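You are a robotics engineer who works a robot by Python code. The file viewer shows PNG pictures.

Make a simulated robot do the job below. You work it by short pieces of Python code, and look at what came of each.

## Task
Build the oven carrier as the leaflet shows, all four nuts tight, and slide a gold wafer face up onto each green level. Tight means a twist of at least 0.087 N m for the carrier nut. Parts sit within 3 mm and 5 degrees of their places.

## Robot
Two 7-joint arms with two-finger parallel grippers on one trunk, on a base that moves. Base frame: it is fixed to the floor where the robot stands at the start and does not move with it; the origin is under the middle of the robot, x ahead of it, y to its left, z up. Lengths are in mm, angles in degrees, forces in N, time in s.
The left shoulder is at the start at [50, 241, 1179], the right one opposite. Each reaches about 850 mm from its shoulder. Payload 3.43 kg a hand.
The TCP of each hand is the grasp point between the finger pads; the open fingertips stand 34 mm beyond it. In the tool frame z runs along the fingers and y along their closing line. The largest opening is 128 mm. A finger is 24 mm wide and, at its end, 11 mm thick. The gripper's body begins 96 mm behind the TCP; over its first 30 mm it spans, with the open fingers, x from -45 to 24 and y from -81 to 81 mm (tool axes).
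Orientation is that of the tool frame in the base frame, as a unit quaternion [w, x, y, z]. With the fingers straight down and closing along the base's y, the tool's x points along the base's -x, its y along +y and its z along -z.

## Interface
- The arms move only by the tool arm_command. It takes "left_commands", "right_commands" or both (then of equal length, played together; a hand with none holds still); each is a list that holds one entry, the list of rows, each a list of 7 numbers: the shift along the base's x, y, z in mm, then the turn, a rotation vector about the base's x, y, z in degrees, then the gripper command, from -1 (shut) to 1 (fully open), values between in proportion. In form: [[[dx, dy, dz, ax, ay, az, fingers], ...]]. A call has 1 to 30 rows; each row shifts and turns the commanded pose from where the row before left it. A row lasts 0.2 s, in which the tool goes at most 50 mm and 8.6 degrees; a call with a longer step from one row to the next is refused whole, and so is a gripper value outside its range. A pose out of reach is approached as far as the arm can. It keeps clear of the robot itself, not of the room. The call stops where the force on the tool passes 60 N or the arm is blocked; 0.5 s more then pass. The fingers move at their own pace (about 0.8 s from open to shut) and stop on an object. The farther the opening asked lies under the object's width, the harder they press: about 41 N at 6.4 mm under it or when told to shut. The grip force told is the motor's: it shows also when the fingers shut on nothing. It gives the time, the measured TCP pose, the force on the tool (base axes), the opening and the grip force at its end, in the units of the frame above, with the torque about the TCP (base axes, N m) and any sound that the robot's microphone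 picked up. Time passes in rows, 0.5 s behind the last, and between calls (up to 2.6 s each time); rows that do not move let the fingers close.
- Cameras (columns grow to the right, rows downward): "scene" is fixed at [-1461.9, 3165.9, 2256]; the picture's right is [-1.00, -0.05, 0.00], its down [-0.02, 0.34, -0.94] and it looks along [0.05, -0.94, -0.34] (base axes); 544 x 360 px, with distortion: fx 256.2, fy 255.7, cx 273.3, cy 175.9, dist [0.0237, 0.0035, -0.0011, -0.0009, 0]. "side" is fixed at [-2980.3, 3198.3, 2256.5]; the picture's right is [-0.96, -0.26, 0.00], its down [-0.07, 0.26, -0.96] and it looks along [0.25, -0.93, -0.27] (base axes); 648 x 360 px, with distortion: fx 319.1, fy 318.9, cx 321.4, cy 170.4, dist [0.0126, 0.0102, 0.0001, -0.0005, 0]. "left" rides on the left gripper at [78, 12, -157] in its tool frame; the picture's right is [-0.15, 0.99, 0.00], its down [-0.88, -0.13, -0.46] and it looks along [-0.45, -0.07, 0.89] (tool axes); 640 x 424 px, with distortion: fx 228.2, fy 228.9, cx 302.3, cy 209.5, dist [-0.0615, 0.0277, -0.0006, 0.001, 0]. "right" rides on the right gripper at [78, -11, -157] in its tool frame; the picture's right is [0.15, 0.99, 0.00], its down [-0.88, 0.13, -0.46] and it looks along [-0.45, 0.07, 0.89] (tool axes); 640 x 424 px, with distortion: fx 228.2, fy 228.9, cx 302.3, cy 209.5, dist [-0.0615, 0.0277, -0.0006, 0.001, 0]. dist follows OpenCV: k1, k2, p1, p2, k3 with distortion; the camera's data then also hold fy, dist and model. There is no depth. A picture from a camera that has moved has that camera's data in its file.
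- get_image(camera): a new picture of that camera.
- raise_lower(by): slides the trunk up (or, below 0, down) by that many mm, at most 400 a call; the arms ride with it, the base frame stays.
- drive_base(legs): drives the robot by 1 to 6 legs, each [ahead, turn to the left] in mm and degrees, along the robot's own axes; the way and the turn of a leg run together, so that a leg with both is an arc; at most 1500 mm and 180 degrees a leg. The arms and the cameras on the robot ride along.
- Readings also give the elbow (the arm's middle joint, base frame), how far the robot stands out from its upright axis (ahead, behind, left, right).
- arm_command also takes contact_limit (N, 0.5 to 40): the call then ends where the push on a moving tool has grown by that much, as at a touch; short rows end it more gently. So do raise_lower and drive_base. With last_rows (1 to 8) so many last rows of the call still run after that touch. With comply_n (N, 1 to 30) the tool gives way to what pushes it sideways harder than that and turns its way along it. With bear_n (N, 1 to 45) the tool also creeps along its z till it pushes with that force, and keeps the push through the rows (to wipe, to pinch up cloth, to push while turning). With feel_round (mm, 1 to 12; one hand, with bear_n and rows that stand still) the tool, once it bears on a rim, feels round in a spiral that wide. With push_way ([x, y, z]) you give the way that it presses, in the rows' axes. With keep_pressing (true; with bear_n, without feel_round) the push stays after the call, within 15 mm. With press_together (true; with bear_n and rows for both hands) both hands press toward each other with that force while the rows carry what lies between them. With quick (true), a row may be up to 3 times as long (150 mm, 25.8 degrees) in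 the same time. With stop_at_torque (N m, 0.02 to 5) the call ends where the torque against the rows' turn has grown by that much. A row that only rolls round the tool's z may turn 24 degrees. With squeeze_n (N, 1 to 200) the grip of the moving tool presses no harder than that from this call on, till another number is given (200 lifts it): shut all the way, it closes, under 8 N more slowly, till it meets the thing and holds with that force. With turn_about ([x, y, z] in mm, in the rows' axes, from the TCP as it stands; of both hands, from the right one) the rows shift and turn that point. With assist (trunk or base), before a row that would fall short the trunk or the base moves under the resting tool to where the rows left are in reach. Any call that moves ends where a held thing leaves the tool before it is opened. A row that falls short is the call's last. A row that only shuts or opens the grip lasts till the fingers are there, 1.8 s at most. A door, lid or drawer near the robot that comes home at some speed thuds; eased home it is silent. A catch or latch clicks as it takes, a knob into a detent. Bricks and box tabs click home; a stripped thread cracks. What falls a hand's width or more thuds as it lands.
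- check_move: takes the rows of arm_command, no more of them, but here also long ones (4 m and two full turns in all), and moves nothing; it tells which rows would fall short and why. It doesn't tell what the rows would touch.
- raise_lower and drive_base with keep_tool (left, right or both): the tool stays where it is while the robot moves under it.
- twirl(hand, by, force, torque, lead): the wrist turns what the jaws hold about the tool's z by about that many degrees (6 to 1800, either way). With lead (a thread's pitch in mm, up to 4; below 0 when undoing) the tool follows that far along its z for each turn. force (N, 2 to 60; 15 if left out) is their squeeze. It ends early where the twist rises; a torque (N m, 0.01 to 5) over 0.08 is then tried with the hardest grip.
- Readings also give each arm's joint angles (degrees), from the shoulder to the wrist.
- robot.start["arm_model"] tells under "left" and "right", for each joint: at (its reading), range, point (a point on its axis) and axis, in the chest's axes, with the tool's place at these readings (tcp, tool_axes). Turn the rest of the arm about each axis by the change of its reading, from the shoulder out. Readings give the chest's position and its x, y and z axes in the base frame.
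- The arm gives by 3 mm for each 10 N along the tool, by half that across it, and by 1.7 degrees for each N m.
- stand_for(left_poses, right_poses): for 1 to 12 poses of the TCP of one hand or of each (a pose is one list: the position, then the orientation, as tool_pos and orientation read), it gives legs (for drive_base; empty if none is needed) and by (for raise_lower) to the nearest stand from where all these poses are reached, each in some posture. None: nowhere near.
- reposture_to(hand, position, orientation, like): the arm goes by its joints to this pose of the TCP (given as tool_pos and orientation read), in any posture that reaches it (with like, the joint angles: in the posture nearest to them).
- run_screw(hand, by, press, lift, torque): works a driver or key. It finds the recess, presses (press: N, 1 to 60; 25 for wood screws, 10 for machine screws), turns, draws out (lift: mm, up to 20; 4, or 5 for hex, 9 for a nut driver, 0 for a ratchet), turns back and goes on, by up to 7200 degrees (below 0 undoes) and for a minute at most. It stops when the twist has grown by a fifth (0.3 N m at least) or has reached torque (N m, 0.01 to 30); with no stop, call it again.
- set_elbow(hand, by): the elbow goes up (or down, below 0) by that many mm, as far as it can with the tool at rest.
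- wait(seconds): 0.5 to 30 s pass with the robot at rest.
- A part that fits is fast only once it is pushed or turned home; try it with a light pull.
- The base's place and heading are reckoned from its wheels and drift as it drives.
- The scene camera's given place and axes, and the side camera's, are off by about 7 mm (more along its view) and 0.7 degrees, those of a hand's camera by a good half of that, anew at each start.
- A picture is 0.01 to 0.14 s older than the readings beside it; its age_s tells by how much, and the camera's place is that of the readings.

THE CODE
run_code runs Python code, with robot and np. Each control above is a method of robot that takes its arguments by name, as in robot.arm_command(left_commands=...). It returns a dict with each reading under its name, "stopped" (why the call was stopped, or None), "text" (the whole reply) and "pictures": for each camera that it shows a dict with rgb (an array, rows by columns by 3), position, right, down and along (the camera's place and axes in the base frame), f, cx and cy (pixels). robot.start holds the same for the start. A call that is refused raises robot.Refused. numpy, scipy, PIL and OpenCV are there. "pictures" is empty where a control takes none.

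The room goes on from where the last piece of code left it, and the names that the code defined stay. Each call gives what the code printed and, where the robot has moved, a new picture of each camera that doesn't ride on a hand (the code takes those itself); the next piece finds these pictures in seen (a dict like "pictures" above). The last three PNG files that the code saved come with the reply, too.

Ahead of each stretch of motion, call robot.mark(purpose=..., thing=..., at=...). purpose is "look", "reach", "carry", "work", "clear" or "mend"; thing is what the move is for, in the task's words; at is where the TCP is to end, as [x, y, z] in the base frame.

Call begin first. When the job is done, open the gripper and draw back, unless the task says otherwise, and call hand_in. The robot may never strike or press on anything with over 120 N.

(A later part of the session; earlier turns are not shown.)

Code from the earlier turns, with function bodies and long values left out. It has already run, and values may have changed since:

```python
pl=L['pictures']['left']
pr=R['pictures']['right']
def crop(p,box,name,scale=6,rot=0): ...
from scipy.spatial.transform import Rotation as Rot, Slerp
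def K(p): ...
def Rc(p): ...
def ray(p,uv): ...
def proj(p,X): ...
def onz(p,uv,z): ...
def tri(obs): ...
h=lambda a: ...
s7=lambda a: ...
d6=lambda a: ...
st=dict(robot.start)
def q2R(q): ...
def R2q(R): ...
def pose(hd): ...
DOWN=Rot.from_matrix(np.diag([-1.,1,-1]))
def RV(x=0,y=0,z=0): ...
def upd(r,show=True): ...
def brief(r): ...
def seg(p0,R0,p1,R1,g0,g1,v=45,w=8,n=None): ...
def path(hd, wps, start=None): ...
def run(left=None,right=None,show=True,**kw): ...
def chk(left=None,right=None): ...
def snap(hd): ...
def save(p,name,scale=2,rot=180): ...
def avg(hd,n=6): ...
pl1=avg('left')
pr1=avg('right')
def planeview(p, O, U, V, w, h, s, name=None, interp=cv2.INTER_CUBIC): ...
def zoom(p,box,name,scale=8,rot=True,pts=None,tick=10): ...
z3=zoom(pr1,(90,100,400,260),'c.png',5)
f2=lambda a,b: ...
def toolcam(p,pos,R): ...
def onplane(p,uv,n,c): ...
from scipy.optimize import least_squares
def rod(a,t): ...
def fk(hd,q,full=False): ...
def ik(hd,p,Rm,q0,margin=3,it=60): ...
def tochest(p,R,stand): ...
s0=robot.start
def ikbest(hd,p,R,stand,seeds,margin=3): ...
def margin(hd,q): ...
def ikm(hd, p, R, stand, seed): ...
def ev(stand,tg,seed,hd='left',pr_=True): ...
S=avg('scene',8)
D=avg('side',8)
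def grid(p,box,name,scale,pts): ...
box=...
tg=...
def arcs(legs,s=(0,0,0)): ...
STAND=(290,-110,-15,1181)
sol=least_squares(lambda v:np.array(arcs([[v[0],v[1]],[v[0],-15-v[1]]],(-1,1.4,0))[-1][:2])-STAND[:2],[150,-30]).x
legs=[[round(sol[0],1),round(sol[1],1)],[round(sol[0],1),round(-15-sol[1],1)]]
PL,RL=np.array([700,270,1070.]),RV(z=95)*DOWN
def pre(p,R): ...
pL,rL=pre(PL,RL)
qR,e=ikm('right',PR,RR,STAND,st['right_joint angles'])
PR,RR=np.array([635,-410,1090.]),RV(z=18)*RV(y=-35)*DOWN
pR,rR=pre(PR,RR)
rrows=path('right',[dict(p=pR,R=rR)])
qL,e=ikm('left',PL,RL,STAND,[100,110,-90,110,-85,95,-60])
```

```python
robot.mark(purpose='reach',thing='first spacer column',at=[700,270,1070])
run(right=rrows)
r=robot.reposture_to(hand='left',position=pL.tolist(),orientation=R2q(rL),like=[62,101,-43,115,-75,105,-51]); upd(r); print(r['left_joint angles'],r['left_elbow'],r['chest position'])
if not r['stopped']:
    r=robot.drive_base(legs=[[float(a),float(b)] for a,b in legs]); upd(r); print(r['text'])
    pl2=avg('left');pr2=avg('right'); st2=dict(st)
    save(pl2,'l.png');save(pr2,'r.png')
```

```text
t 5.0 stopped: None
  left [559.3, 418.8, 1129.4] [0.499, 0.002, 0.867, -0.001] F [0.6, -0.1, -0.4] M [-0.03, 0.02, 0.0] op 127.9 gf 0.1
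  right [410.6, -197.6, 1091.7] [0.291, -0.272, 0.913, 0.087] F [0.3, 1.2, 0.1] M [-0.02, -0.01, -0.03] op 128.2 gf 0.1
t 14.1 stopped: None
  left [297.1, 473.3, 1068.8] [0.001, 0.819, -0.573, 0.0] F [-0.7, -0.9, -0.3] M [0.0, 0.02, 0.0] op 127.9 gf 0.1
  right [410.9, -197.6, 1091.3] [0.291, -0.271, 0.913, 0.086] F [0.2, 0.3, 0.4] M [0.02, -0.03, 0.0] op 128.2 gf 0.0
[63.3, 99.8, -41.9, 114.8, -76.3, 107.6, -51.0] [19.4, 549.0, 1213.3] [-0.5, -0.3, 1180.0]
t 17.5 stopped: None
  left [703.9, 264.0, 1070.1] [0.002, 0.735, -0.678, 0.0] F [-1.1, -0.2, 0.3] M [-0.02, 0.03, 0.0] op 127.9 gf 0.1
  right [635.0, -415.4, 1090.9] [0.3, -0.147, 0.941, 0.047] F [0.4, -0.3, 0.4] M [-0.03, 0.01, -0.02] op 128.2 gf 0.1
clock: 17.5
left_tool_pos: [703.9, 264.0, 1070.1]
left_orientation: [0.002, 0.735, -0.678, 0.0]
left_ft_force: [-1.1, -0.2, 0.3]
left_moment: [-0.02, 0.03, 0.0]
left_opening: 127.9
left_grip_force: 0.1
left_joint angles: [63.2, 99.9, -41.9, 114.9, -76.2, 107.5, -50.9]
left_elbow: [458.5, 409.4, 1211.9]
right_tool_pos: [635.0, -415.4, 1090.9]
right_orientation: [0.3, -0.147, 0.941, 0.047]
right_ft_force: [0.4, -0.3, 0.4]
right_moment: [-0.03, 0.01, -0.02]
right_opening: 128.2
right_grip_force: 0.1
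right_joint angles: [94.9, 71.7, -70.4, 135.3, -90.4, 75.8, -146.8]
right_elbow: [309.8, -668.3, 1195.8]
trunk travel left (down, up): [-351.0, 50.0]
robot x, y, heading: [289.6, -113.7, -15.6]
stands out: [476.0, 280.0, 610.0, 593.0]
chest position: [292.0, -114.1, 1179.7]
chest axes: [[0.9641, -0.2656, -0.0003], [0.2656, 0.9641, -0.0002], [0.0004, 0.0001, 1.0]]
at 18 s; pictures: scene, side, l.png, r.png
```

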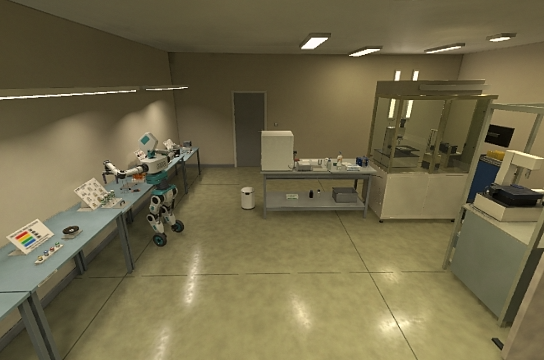

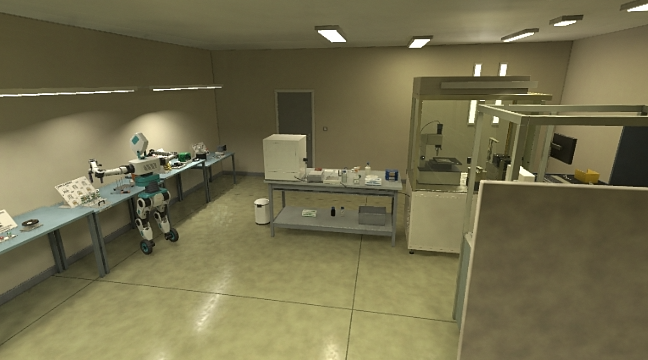

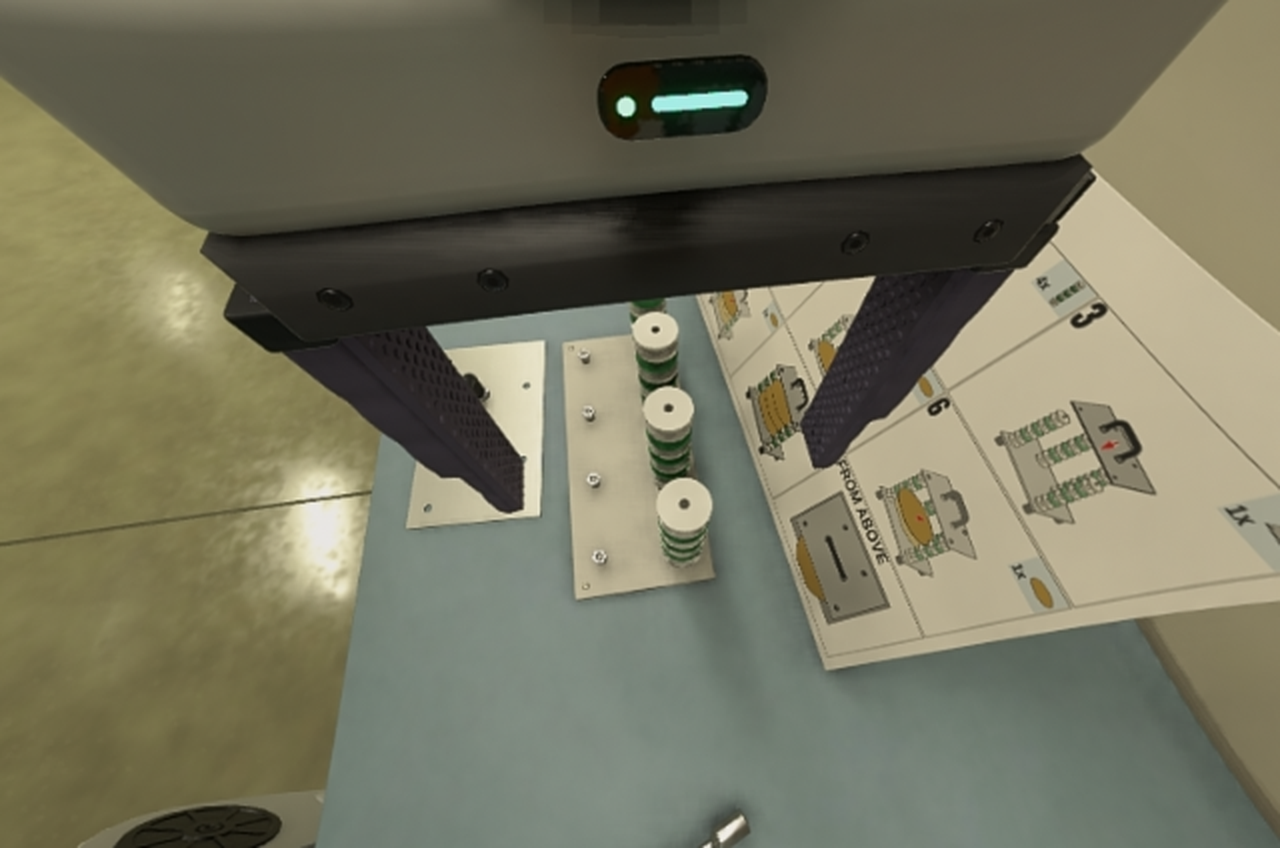

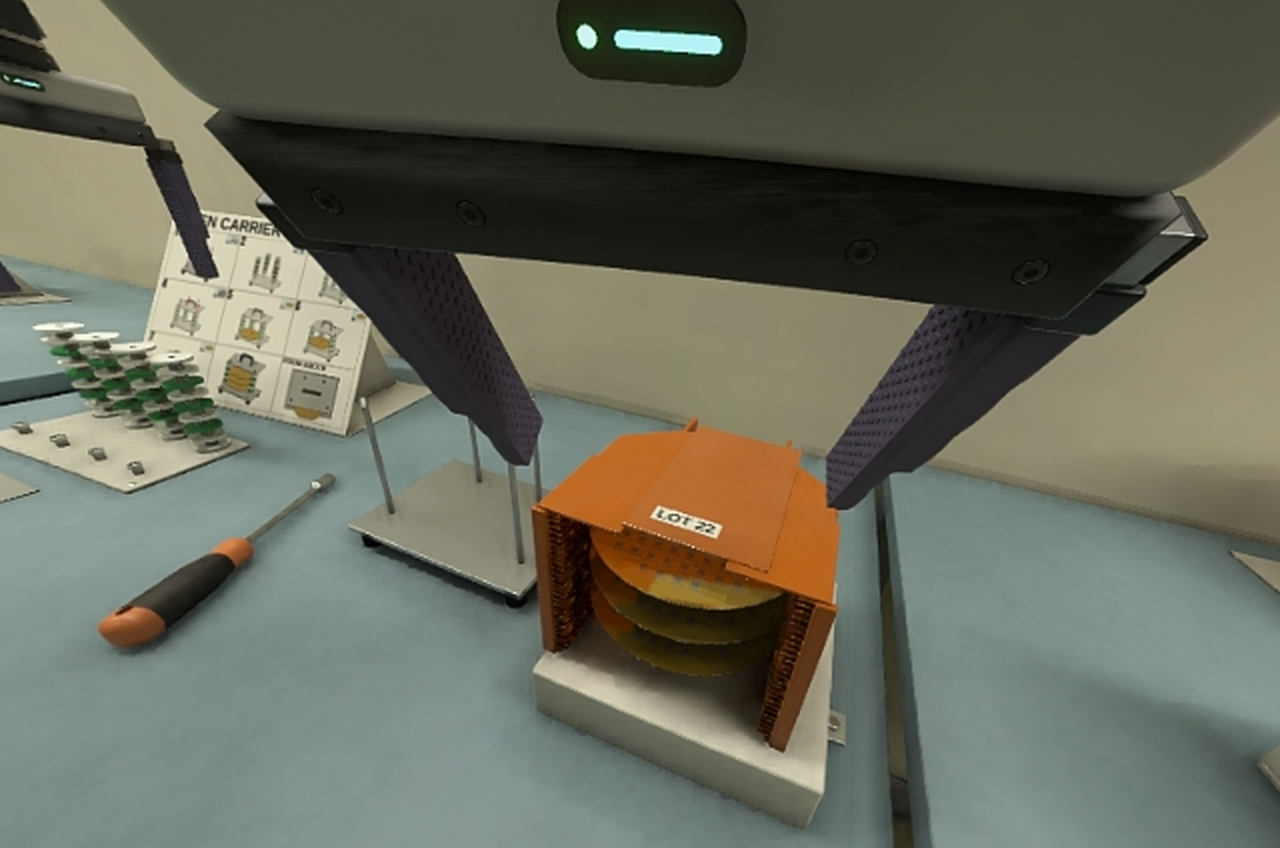

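```python
z1=zoom(pl2,(270,115,370,280),'a.png',8)
# leaflet rectified
BR=onz(pl2,f2(826,669),820);print(BR)
U=np.array([0.171,-0.985,0]);U/=np.linalg.norm(U)
# top right corner from earlier picture to get the lean
print('TL',tri([(pl1,f2(482,478)),(pr1,f2(180,212))]))
for lean in(25,30,35):
    V=-(np.array([0.985,0.171,0])*np.sin(np.radians(lean))+np.array([0,0,1])*np.cos(np.radians(lean)))
    print(lean,[ (639.5,423.5)-proj(pl2,BR-V*t)[0] for t in (200,250)])
V=-(np.array([0.985,0.171,0])*np.sin(np.radians(30))+np.array([0,0,1])*np.cos(np.radians(30)))
planeview(pl2,BR-U*440-V*320,U,V,450,330,3,'b.png')
z3=zoom(pr2,(210,0,380,220),'c.png',5)
```

```text
[818.9 169.7 820. ]
TL (array([ 902.6,  617.5, 1084.8]), [array([-0.1, -0.2]), array([0.1, 0.2])])
25 [array([554.4, 313.6]), array([636. , 305.2])]
30 [array([560.9, 310. ]), array([641.7, 300.4])]
35 [array([565. , 306.9]), array([643. , 296.5])]
at 18 s; pictures: a.png, b.png, c.png
```

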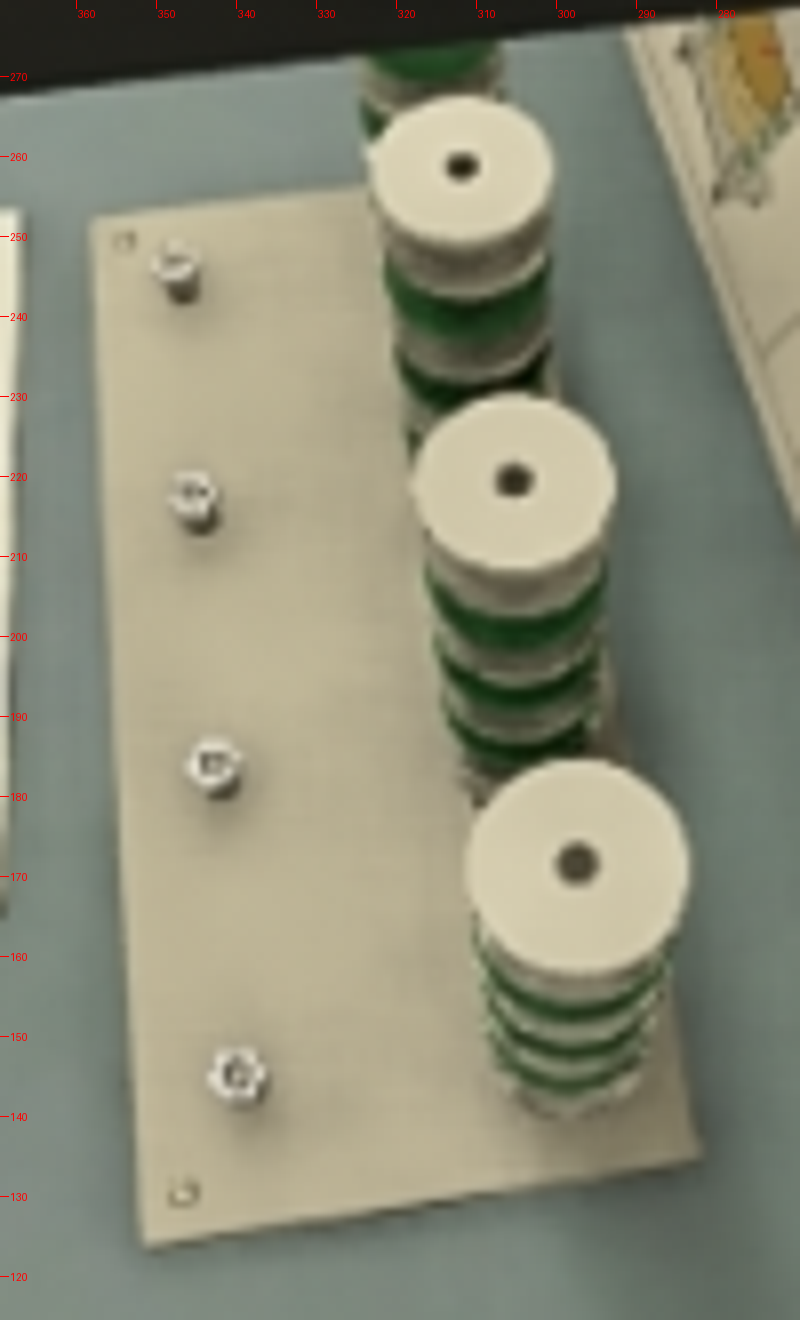

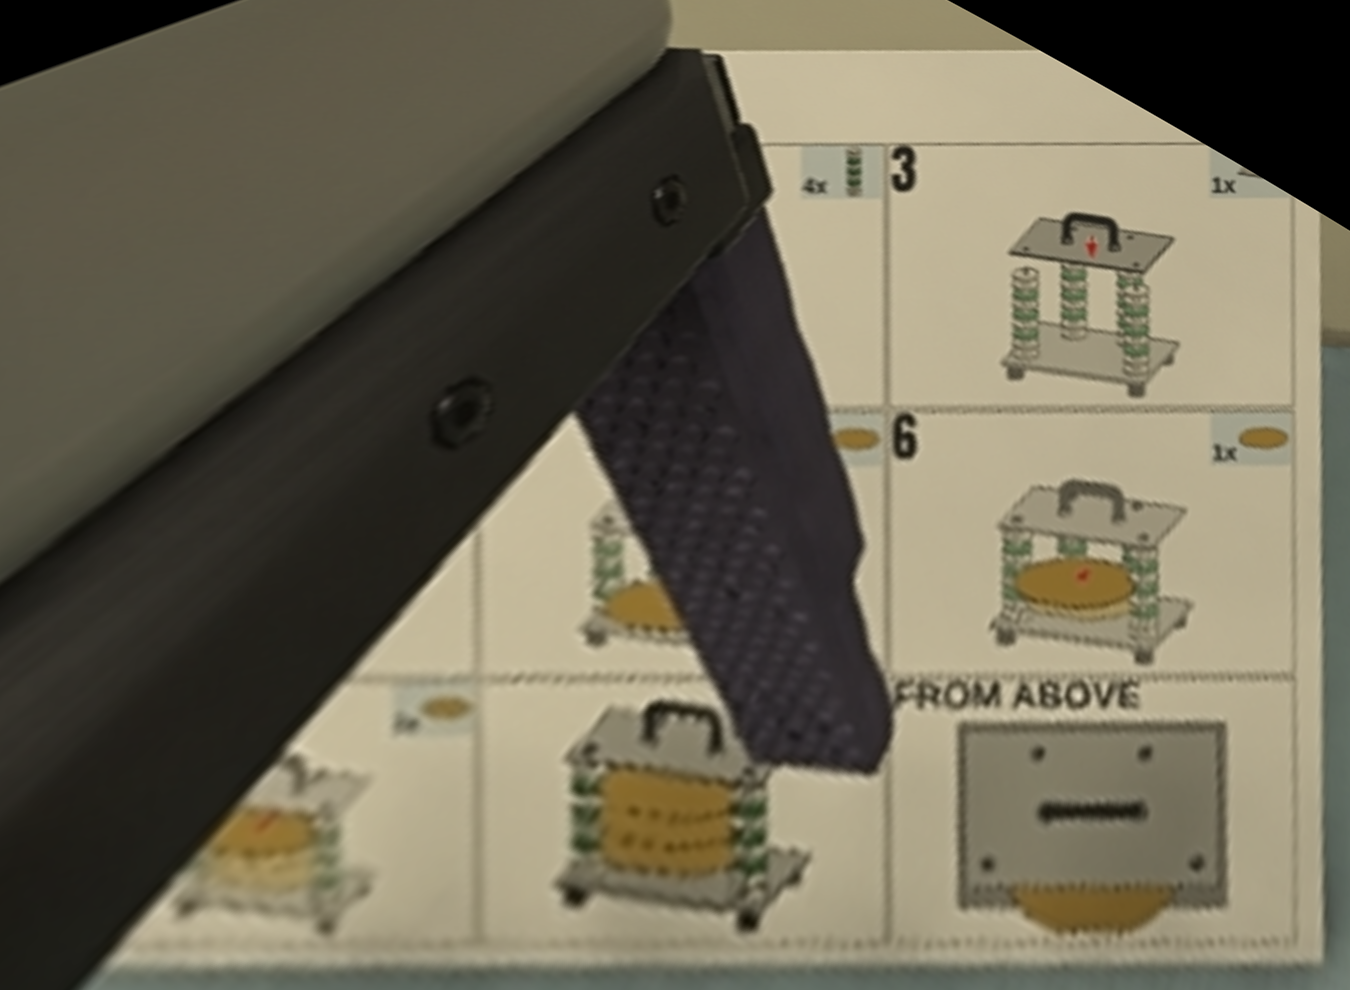

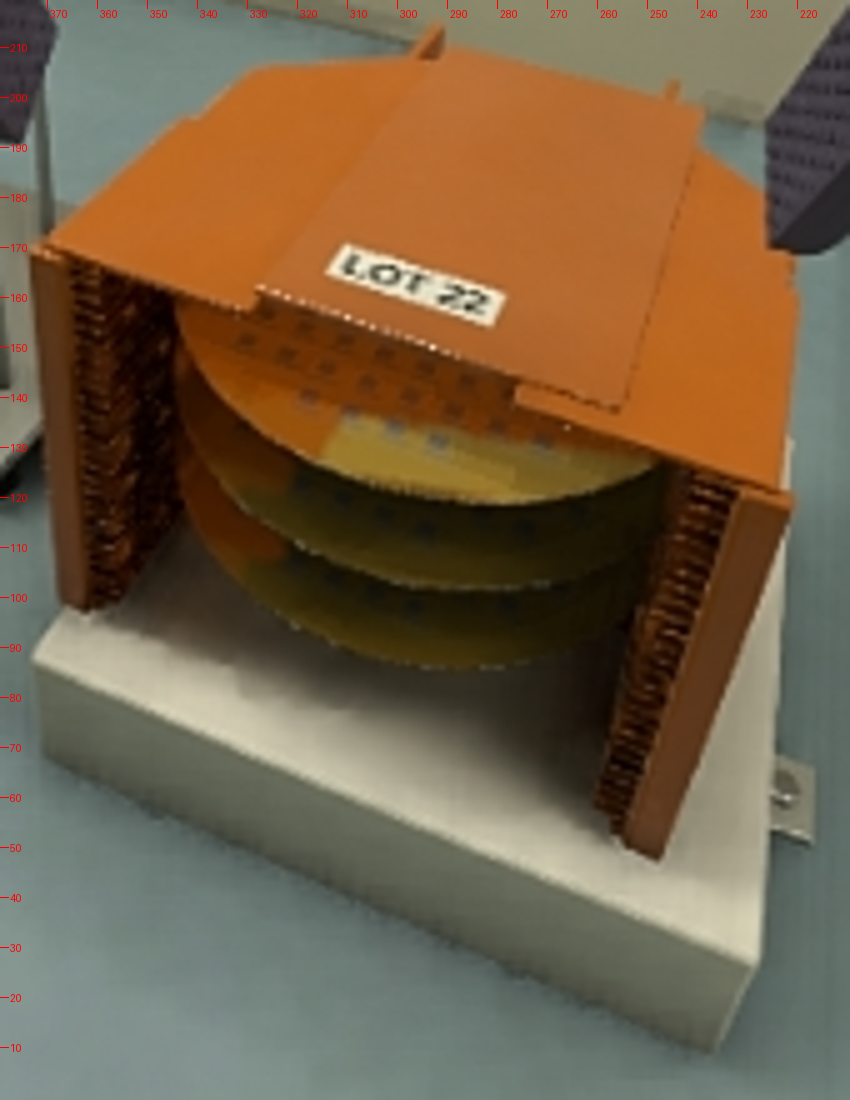

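```python
from scipy.ndimage import map_coordinates, gaussian_filter
def gray(p): return p['rgb'].astype(float).mean(2)
def samp(G,uv): 
    uv=np.asarray(uv); return map_coordinates(G,[uv[...,1],uv[...,0]],order=3,mode='nearest')
def circ(C,r,n=(0,0,1),a=None):
    n=np.array(n,float);n/=np.linalg.norm(n);u=np.cross([0,1,0],n) if abs(n[1])<.9 else np.cross([1,0,0],n);u/=np.linalg.norm(u);v=np.cross(n,u)
    if a is None:a=np.arange(0,360,10)
    a=np.radians(a);return np.array(C,float)+r*(np.cos(a)[:,None]*u+np.sin(a)[:,None]*v)
def darkspot(p,uv,R=4,sign=1):
    G=gray(p)*sign;uv=np.array(uv,float)
    for it in range(4):
        g=np.mgrid[-R:R+.01:.25,-R:R+.01:.25];m=g[0]**2+g[1]**2
        I=samp(G,np.stack([uv[0]+g[1],uv[1]+g[0]],-1));bg=np.median(I[(m>(R-.7)**2)&(m<=R*R)])
        w=np.clip(bg-I-0.25*(bg-I.min()),0,None)*(m<=R*R);uv=uv+[(w*g[1]).sum()/w.sum(),(w*g[0]).sum()/w.sum()]
    return uv
def edges(p,P3,C,sign,span=2.5,G=None):
    G=gray(p) if G is None else G; uv=proj(p,P3); c=proj(p,C)[0]; out=[];wt=[]
    t=np.gradient(uv,axis=0);nn=np.stack([t[:,1],-t[:,0]],1);nn/=np.linalg.norm(nn,axis=1)[:,None];nn*=np.sign(((uv-c)*nn).sum(1))[:,None]
    s=np.arange(-span,span+.01,.1)
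    I=samp(G,uv[:,None]+s[None,:,None]*nn[:,None]);g=np.gradient(I,axis=1)*10;g=np.abs(g) if sign==0 else g*sign
    k=g.argmax(1);return uv+s[k][:,None]*nn,g.max(1),nn
for hd,p in(('left',pl2),('right',pr2)): print(hd,toolcam(p,*pose(hd))['position'])
hc=[darkspot(pl2,z1(*a)) for a in[(577,863),(514,480),(461,166)]]
zr=zoom(pr2,(510,170,640,275),'a.png',9)
for a in hc: print(a,onz(pl2,a,949.3))
C=onz(pl2,hc[0],949.3)
e,w,nn=edges(pl2,circ(C,18.5),C,-1); P=np.array([onz(pl2,a,949.3) for a in e]); print(np.linalg.norm(P-C,axis=1),w)
e,w,nn=edges(pl2,circ(C,3.5),C,1,1.5); P=np.array([onz(pl2,a,949.3) for a in e]); print(np.linalg.norm(P-C,axis=1))
for a in[(237,1075),(213,765),(192,494),(176,265)]: print('nut',onz(pl2,z1(*a),837))
```

```text
left [  76.7   12.  -157.2]
right [  78.1  -10.3 -155. ]
[297.3 171.5] [710.2 274.1 949.3]
[305.2 219.4] [704.4 343.7 949.3]
[311.7 258.6] [698.5 413.4 949.3]
[17.6 17.3 17.7 17.6 17.6 17.4 17.5 17.8 17.5 17.5 17.8 17.5 17.6 17.6 17.3 17.5 17.5 17.9 17.7 17.6 17.3 18.5 17.3 17.6 21.6 17.4 17.5 17.5 17.4 18.  17.9
 17.9 18.  17.8 17.6 17.5] [ 77.5  64.4  75.4  82.5  92.7  87.5 106.4 101.5 134.1 158.8 116.7 130.5 122.   90.   97.   44.3  42.   31.   28.8  24.7  35.9  39.3  59.2  79.6  60.9  62.4
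  51.3  53.   58.6  80.6  73.3  81.   70.6  75.7  64.2  80.5]
[3.4 3.4 3.2 3.2 3.2 3.2 3.2 3.4 3.5 3.5 3.2 3.2 3.2 3.2 3.2 3.2 3.2 3.2 3.2 3.2 3.2 3.4 3.4 3.4 3.2 3.2 3.2 3.1 3.1 3.1 3.1 3.1 3.1 3.2 3.4 3.4]
nut [639.7 267.9 837. ]
nut [633.9 337.8 837. ]
nut [627.7 408.6 837. ]
nut [622.  477.7 837. ]
at 18 s; pictures: a.png
```

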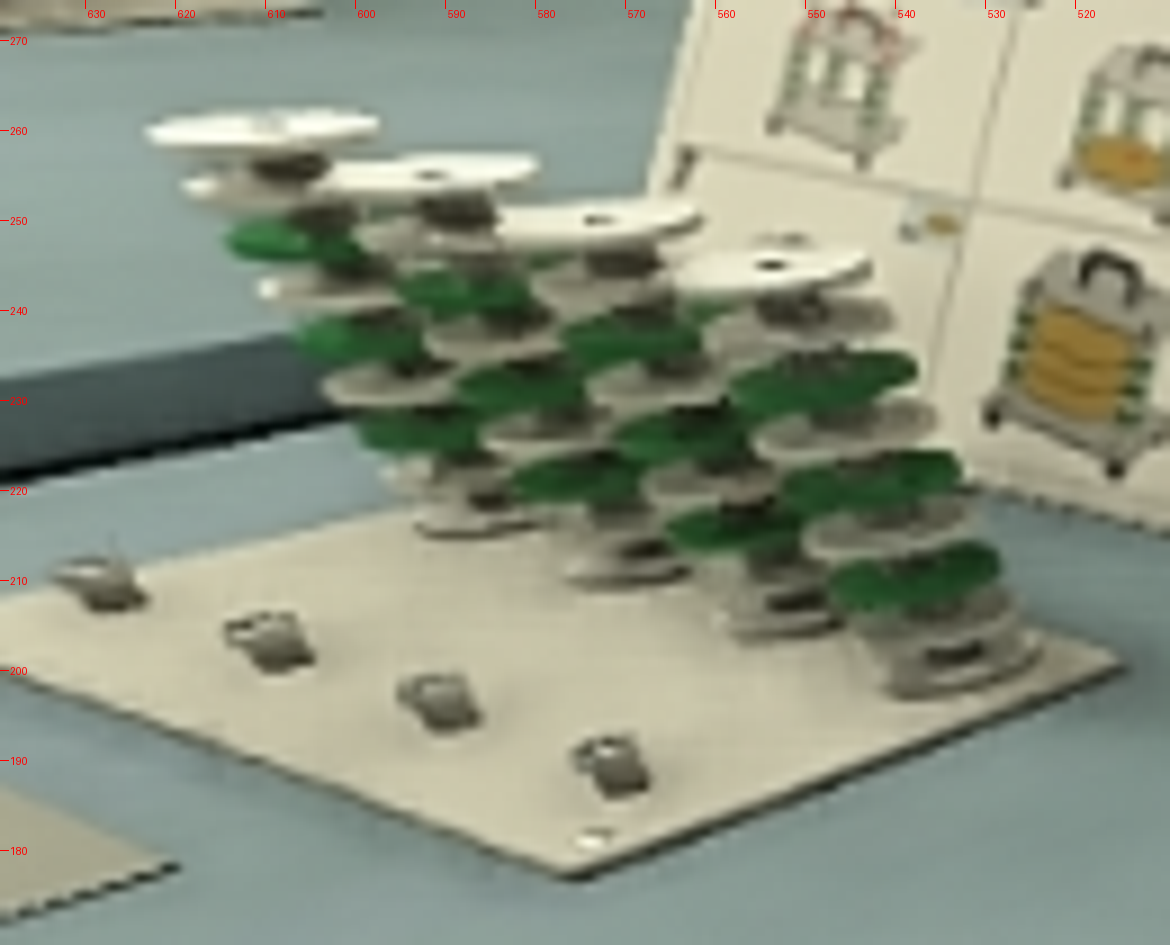

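```python
def G(op): return float(np.clip(op/64-1,-1,1))
RL=RV(z=95)*DOWN
robot.mark(purpose='reach',thing='first spacer column',at=[710,274,945])
run(path('left',[dict(p=[710.2,274.1,995],R=RL,g=G(56),v=25)]))
pl3=avg('left');st3=dict(st);print(toolcam(pl3,*pose('left'))['position'],st['chest position'],st['left_joint angles'])
z1=zoom(pl3,(240,110,380,280),'a.png',7)
```

```text
t 18.9 stopped: None
  left [709.1, 273.8, 994.4] [0.002, 0.737, -0.676, 0.0] F [-0.6, 0.4, -0.5] M [-0.02, 0.01, 0.03] op 56.4 gf 0.1
  right [635.4, -415.6, 1091.0] [0.3, -0.147, 0.941, 0.047] F [0.3, 0.4, 0.4] M [-0.01, 0.01, -0.03] op 128.2 gf 0.1
[  77.9   11.1 -157.2] [292.2, -114.4, 1179.7] [57.6, 104.3, -53.6, 117.0, -80.9, 90.8, -54.4]
at 19 s; pictures: scene, side, a.png
```

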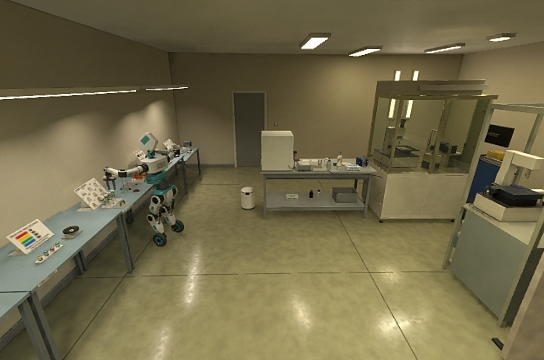

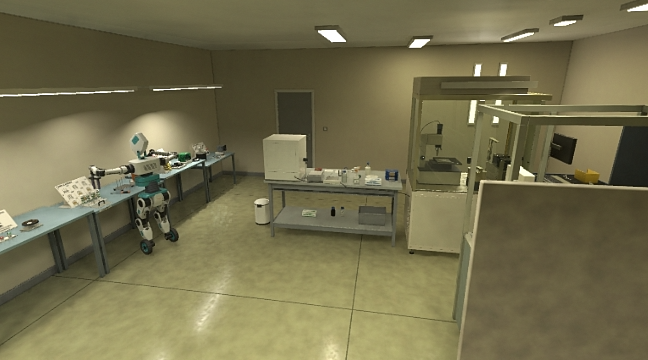

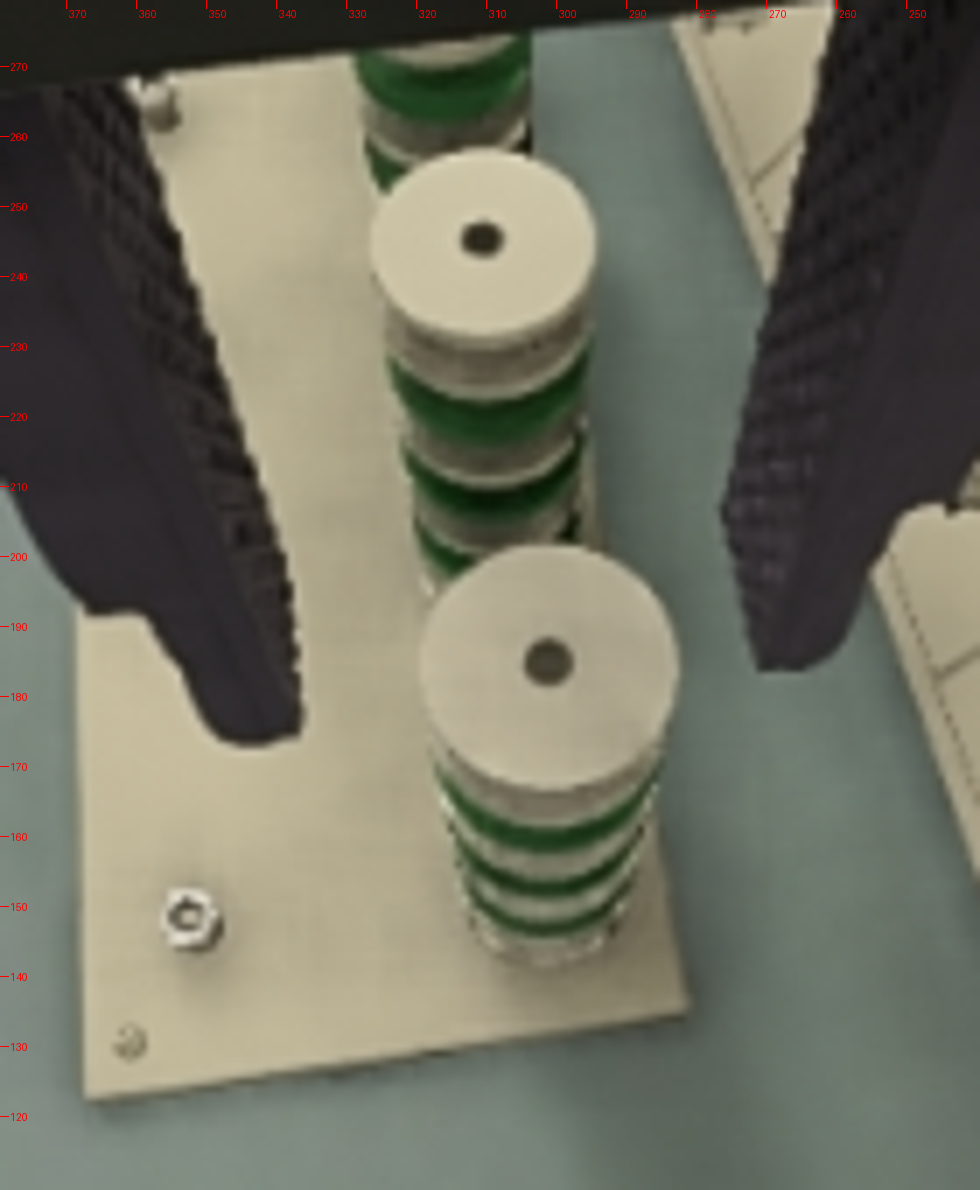

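```python
za=zoom(pl2,(365,155,425,215),'a.png',14); zb=zoom(pl2,(195,175,255,235),'b.png',14)
hc3=[darkspot(pl3,z1(*a),5) for a in[(548,662),(482,239)]]
for a,b in zip(hc3,hc): print(onz(pl3,a,949.3),tri([(pl3,a),(pl2,b)]))
C=onz(pl3,hc3[0],949.3)
e,w,nn=edges(pl3,circ(C,17.5),C,-1); P=np.array([onz(pl3,a,949.3) for a in e]); print(np.median(np.linalg.norm(P-C,axis=1)))
t3=toolcam(pl3,*pose('left'))
for a in[(301,735),(759,668),(722,512)]: print(onplane(t3,z1(*a),[0,0,1],34))
```

```text
[711.1 272.7 949.3] (array([711.4, 281.2, 926.8]), [array([ 0.3, -0.1]), array([-0.2,  0.1])])
[705.3 342.6 949.3] (array([704.9, 348. , 941.8]), [array([ 0.3, -0.1]), array([-0.3,  0.1])])
17.500000000019092
[10.4 30.7 34. ]
[ 10.1 -27.8  34. ]
[-12.4 -27.5  34. ]
at 19 s; pictures: a.png, b.png
```

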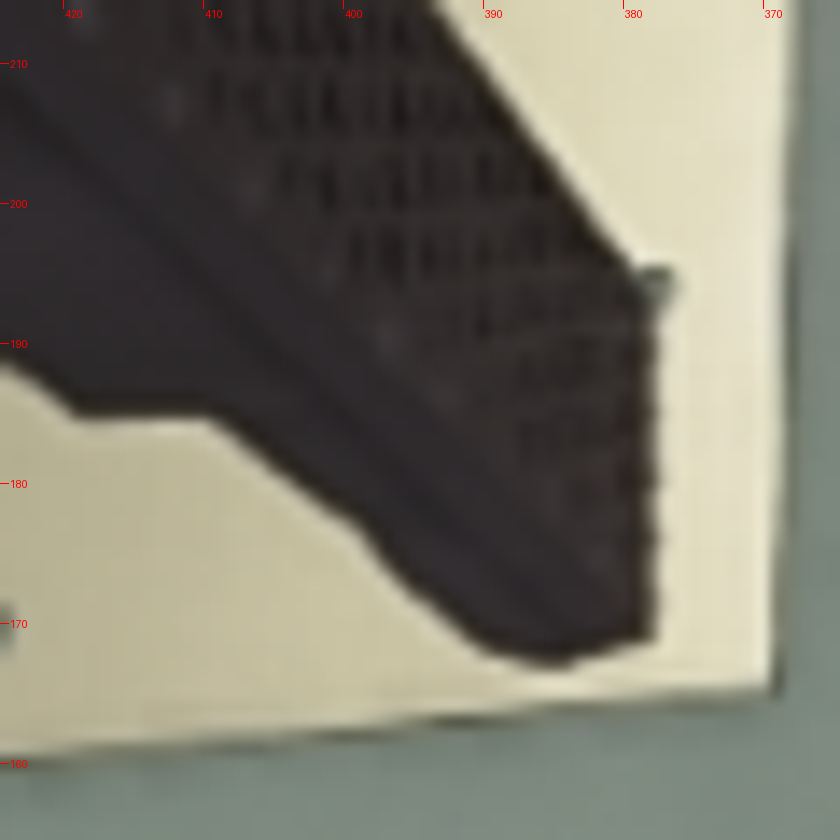

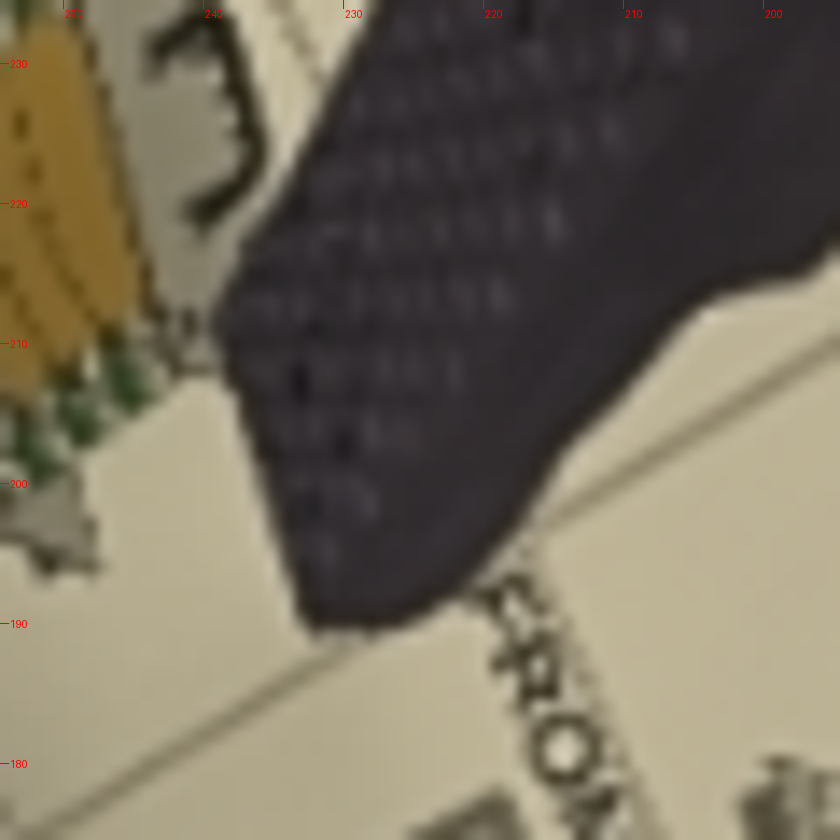

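```python
def mkview(hd,p,s): 
    return dict(hd=hd,raw=p,pos=np.array(s[hd+'_tool_pos'],float),R=q2R(s[hd+'_orientation']),op=s[hd+'_opening'])
V={}
V['l0']=mkview('left',pl,s0);V['r0']=mkview('right',pr,s0)
V['l1']=dict(hd='left',raw=pl1,pos=np.array([559.3,418.8,1129.1]),R=q2R([0.4997,0.002,0.8663,-0.0003]),op=127.9)
V['r1']=dict(hd='right',raw=pr1,pos=np.array([440.25,-150.3,1110.25]),R=q2R([0.275,0,0.961,0]),op=128.2)
V['l2']=mkview('left',pl2,st2);V['r2']=mkview('right',pr2,st2);V['l3']=mkview('left',pl3,st3)
M0={}
for hd in('left','right'):
    ts=[toolcam(v['raw'],v['pos'],v['R']) for v in V.values() if v['hd']==hd]
    M0[hd]=(np.mean([t['position'] for t in ts],0),Rot.from_matrix([Rc(t) for t in ts]).mean())
    print(hd,M0[hd][0])
CAL={'left':np.zeros(6),'right':np.zeros(6)}
def tcam(hd,raw,cal=None):
    c=CAL[hd] if cal is None else cal; q=dict(raw); M=(Rot.from_rotvec(np.radians(c[3:]))*M0[hd][1]).as_matrix()
    q['position']=M0[hd][0]+c[:3]; q['right'],q['down'],q['along']=M.T; return q
def cam(v,cal=None):
    q=tcam(v['hd'],v['raw'],cal); q['position']=v['pos']+v['R'].apply(q['position'])
    for k in('right','down','along'): q[k]=v['R'].apply(q[k])
    return q
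FL=[(127.9,1,1,za(655,640)),(127.9,1,-1,za(655,297)),(127.9,-1,1,zb(310,630)),(127.9,-1,-1,zb(212,318)),(56.4,1,1,z1(302,736)),(56.4,-1,1,z1(759,668)),(56.4,-1,-1,z1(722,512))]
t=tcam('left',pl)
for op,sy,sx,uv in FL: print(op,onplane(t,uv,[0,0,1],34))
for a,b in zip(hc3,hc): print(onz(cam(V['l3']),a,949.3),onz(cam(V['l2']),b,949.3))
```

```text
left [  76.9   12.  -156.9]
right [  76.5  -10.8 -155.5]
127.9 [ 9.9 68.1 34. ]
127.9 [-13.3  68.1  34. ]
127.9 [  9.6 -62.1  34. ]
127.9 [-13.4 -61.9  34. ]
56.4 [10. 32. 34.]
56.4 [  9.5 -26.2  34. ]
56.4 [-12.9 -25.9  34. ]
[709.5 273.1 949.3] [710.1 273.7 949.3]
[703.7 342.8 949.3] [704.3 343.3 949.3]
at 19 s; pictures: none, as the robot has not moved
```

```python
def fres(hd,F,cal,w,dg):
    t=tcam(hd,pl,cal); return np.concatenate([proj(t,[sx*w,sy*(op/2+dg),34])[0]-uv for op,sy,sx,uv in F])
s=least_squares(lambda x:np.r_[fres('left',FL,x[:6],x[6],x[7])/0.3,x[:3]/2.5,x[3:6]/0.25],np.r_[np.zeros(6),11.5,1]);print(s.x.round(2).tolist(),s.fun)
CAL['left']=s.x[:6]
cols=[onz(cam(V['l3']),a,949.) for a in hc3];print(cols,[onz(cam(V['l2']),a,949.) for a in hc])
c=cols[0]
robot.mark(purpose='reach',thing='first spacer column',at=[float(c[0]),float(c[1]),945])
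run(path('left',[dict(p=[c[0],c[1],945],R=RL,v=18)]))
def view(hd,name=None,n=4):
    v=mkview(hd,avg(hd,n),st)
    if name: V[name]=v
    return v
v=view('left','l4');z1=zoom(v['raw'],(240,110,380,280),'a.png',7)
```

```text
[1.18, -2.56, 0.96, 0.1, 0.03, 0.12, 11.41, 0.73] [-0.2  0.2  0.  -0.7  0.3 -0.2 -0.3 -0.3  0.1  0.7  0.2 -0.9 -0.4  1.2  0.5 -1.   0.4  0.4  0.1  0.5]
[array([712.7, 271.8, 949. ]), array([707. , 341.3, 949. ])] [array([713.4, 272.4, 949. ]), array([707.7, 341.8, 949. ]), array([702.1, 411.2, 949. ])]
t 20.0 stopped: None
  left [714.3, 271.8, 945.6] [-0.004, 0.738, -0.675, -0.001] F [0.5, -0.5, 0.3] M [0.02, -0.02, -0.02] op 56.4 gf 0.0
  right [635.4, -415.6, 1091.0] [0.3, -0.146, 0.941, 0.046] F [-0.1, -0.7, 0.2] M [0.04, 0.0, 0.0] op 128.2 gf 0.0
at 20 s; pictures: scene, side, a.png
```

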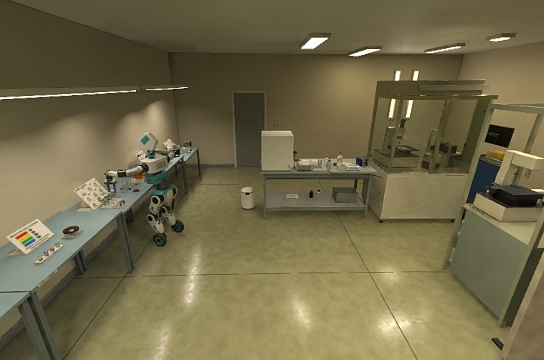

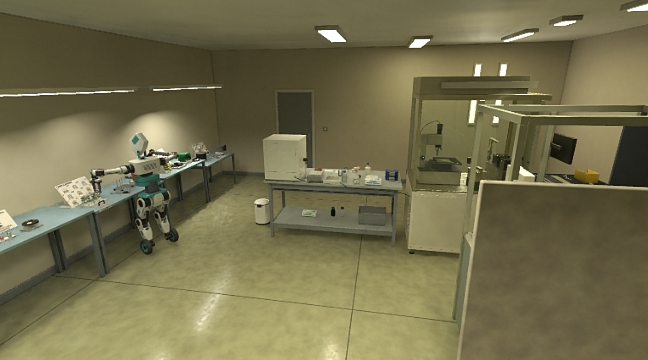

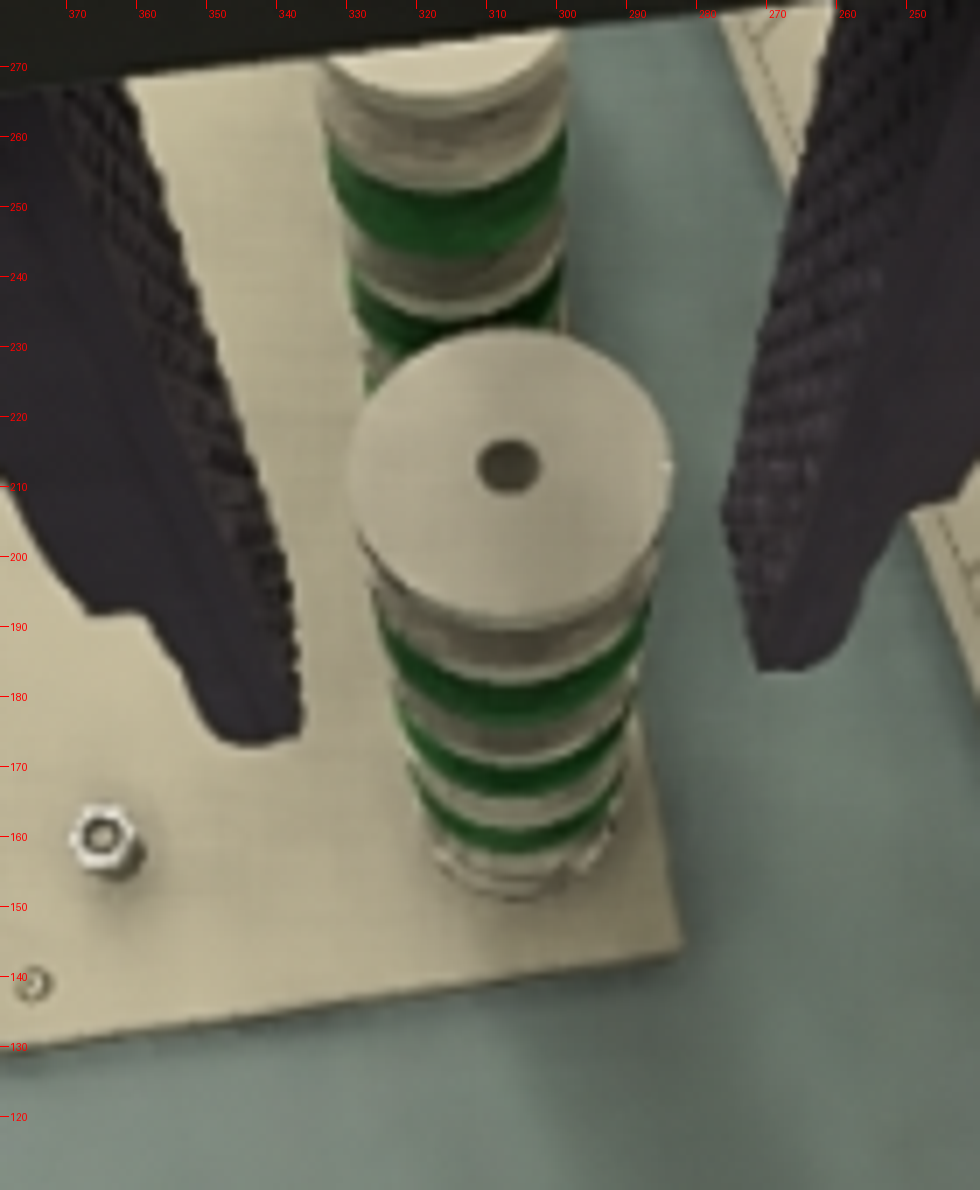

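```python
np.set_printoptions(precision=2,suppress=True,linewidth=160)
h4=darkspot(v['raw'],z1(509,466),7)
print(onz(cam(v),h4,949.),tri([(cam(V['l4']),h4),(cam(V['l3']),hc3[0]),(cam(V['l2']),hc[0])]))
def fitcirc(p,C0,r,n=(0,0,1),a=None,sign=0,span=2,free=(0,1,2),thr=8,G=None,iters=2,fitr=False):
    C=np.array(C0,float);free=list(free)
    if a is None:a=np.arange(0,360,6)
    for it in range(iters):
        e,w,nn=edges(p,circ(C,r,n,a),C,sign,span if it==0 else 1.0,G);m=w>thr
        def f(x):
            Cc=C.copy();Cc[free]+=x[:len(free)];return (((proj(p,circ(Cc,r+(x[-1] if fitr else 0),n,a))-e)*nn).sum(1))[m]
        s=least_squares(f,np.zeros(len(free)+int(fitr)),loss='soft_l1',f_scale=.15);C[free]+=s.x[:len(free)]
        if fitr:r+=s.x[-1]
    return C,r,np.median(np.abs(s.fun)),m.sum()
for n in('l2','l3','l4'):
    print(n,fitcirc(cam(V[n]),[713,272,949],17.5,free=(0,1),fitr=True,a=np.arange(-30,211,5)))
print('tool tilt',st['left_orientation'],pose('left')[1].apply([0,0,1])*57.3)
nu=[(V['l2'],(339.8,145.1))]
print(tri([(cam(V['l4']),z1(101,834)),(cam(V['l3']),z1(187,914)),(cam(V['l2']),((800-237)/8+270-.5,(1320-1075)/8+115-.5))]))
```

```text
[713.59 274.03 949.  ] (array([712.99, 269.51, 956.89]), [array([ 0.7, -0.3]), array([-0.5,  0.7]), array([ 0. , -0.3])])
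l2 (array([713.39, 272.34, 949.  ]), np.float64(17.514251991612454), np.float64(0.08910249856821462), np.int64(49))
l3 (array([712.74, 271.92, 949.  ]), np.float64(17.367892171276488), np.float64(0.0921728171363592), np.int64(49))
l4 (array([713.7 , 274.22, 949.  ]), np.float64(17.504019992659114), np.float64(0.06042962752468294), np.int64(45))
tool tilt [-0.004, 0.738, -0.675, -0.001] [  0.22   0.42 -57.3 ]
(array([645.06, 264.53, 847.45]), [array([ 0.9, -0.8]), array([-0.6,  0.4]), array([-0.1,  0.2])])
at 20 s; pictures: none, as the robot has not moved
```

```python
for n,hh in(('l2',hc[0]),('l3',hc3[0]),('l4',h4)):
    w=V[n];t=toolcam(w['raw'],w['pos'],w['R'])
    print(n,onz(w['raw'],hh,949.),onz(cam(w),hh,949.),t['position'],np.degrees((Rot.from_matrix(Rc(t))*M0['left'][1].inv()).as_rotvec()))
for n,s_ in(('l2',st2),('l3',st3),('l4',st)):
    P,R=fk('left',s_['left_joint angles']);A=np.array(s_['chest axes']);print(n,s_['left_joint angles'],A.T@P+s_['chest position'],A@P+s_['chest position'],s_['left_tool_pos'],s_['chest position'],A[0],A[2])
# tray corner and screw as further checks
for n,a,b in(('l3',(688,1012),(129,1042)),('l4',(682,948),(33,984))):
    print(n,onz(V[n]['raw'],z1(*a),822),onz(cam(V[n]),z1(*a),822),onz(V[n]['raw'],z1(*b),822),onz(cam(V[n]),z1(*b),822))
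zz=lambda a,b:((800-a)/8+270-.5,(1320-b)/8+115-.5)
print(onz(V['l2']['raw'],zz(703,1157),822),onz(cam(V['l2']),zz(703,1157),822),onz(V['l2']['raw'],zz(183,1193),822),onz(cam(V['l2']),zz(183,1193),822))
```

```text
l2 [710.19 274.16 949.  ] [713.39 272.41 949.  ] [  76.74   12.05 -157.16] [ 0.02 -0.01 -0.01]
l3 [711.12 272.81 949.  ] [712.68 271.81 949.  ] [  77.9    11.08 -157.16] [ 0.15 -0.08  0.02]
l4 [711.18 272.89 949.  ] [713.59 274.03 949.  ] [  78.83   11.85 -155.3 ] [ 0.03 -0.02  0.18]
l2 [63.2, 99.9, -41.9, 114.9, -76.2, 107.5, -50.9] [ 703.62  264.35 1069.64] [ 451.8   421.81 1069.99] [703.9, 264.0, 1070.1] [292.0, -114.1, 1179.7] [ 0.96 -0.27 -0.  ] [0. 0. 1.]
l3 [57.6, 104.3, -53.6, 117.0, -80.9, 90.8, -54.4] [709.7  274.27 993.65] [452.1  433.14 993.65] [709.1, 273.8, 994.4] [292.2, -114.4, 1179.7] [ 0.96 -0.27  0.  ] [0. 0. 1.]
l4 [53.6, 103.1, -59.2, 117.8, -85.9, 82.2, -53.0] [713.68 271.45 944.11] [456.94 432.75 943.99] [714.3, 271.8, 945.6] [292.1, -114.4, 1179.7] [ 0.96 -0.27  0.  ] [-0. -0.  1.]
l3 [738.  245.2 822. ] [739.32 244.22 822.  ] [626.6  245.94 822.  ] [628.34 245.15 822.  ]
l4 [737.96 246.17 822.  ] [740.62 247.02 822.  ] [626.94 246.43 822.  ] [629.36 247.14 822.  ]
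[737.53 247.04 822.  ] [740.8  245.36 822.  ] [626.04 246.84 822.  ] [629.65 245.37 822.  ]
at 20 s; pictures: none, as the robot has not moved
```

```python
robot.mark(purpose='reach',thing='first spacer column',at=[714,272,945])
r=run([[0,0,0,0,0,0,-1]],squeeze_n=25)
v=view('left','l5')
robot.mark(purpose='carry',thing='first spacer column',at=[821,-160,1118])
p0,_=pose('left')
rows=path('left',[dict(p=p0+[0,0,12],v=6),dict(p=p0+[0,0,45],v=17)])
r=run(rows); v=view('left','l6')
z1=zoom(V['l5']['raw'],(260,130,360,250),'a.png',8);z1=zoom(V['l6']['raw'],(260,130,360,250),'b.png',8)
```

```text
t 21.3 stopped: None
  left [714.3, 271.9, 945.5] [-0.004, 0.738, -0.675, -0.001] F [-0.1, -0.7, -0.9] M [0.0, -0.02, 0.02] op 34.5 gf 24.5
  right [635.4, -415.5, 1091.0] [0.3, -0.146, 0.941, 0.046] F [0.1, 0.6, 0.3] M [0.01, -0.01, 0.0] op 128.2 gf 0.1
t 22.5 stopped: None
  left [712.6, 271.1, 991.3] [-0.005, 0.737, -0.676, 0.0] F [0.1, -0.2, -0.8] M [-0.01, -0.02, 0.01] op 34.5 gf 24.3
  right [635.4, -415.5, 1091.0] [0.3, -0.146, 0.941, 0.046] F [-0.1, -0.3, 0.0] M [-0.03, -0.01, 0.01] op 128.2 gf 0.0
at 23 s; pictures: scene, side, a.png, b.png
```

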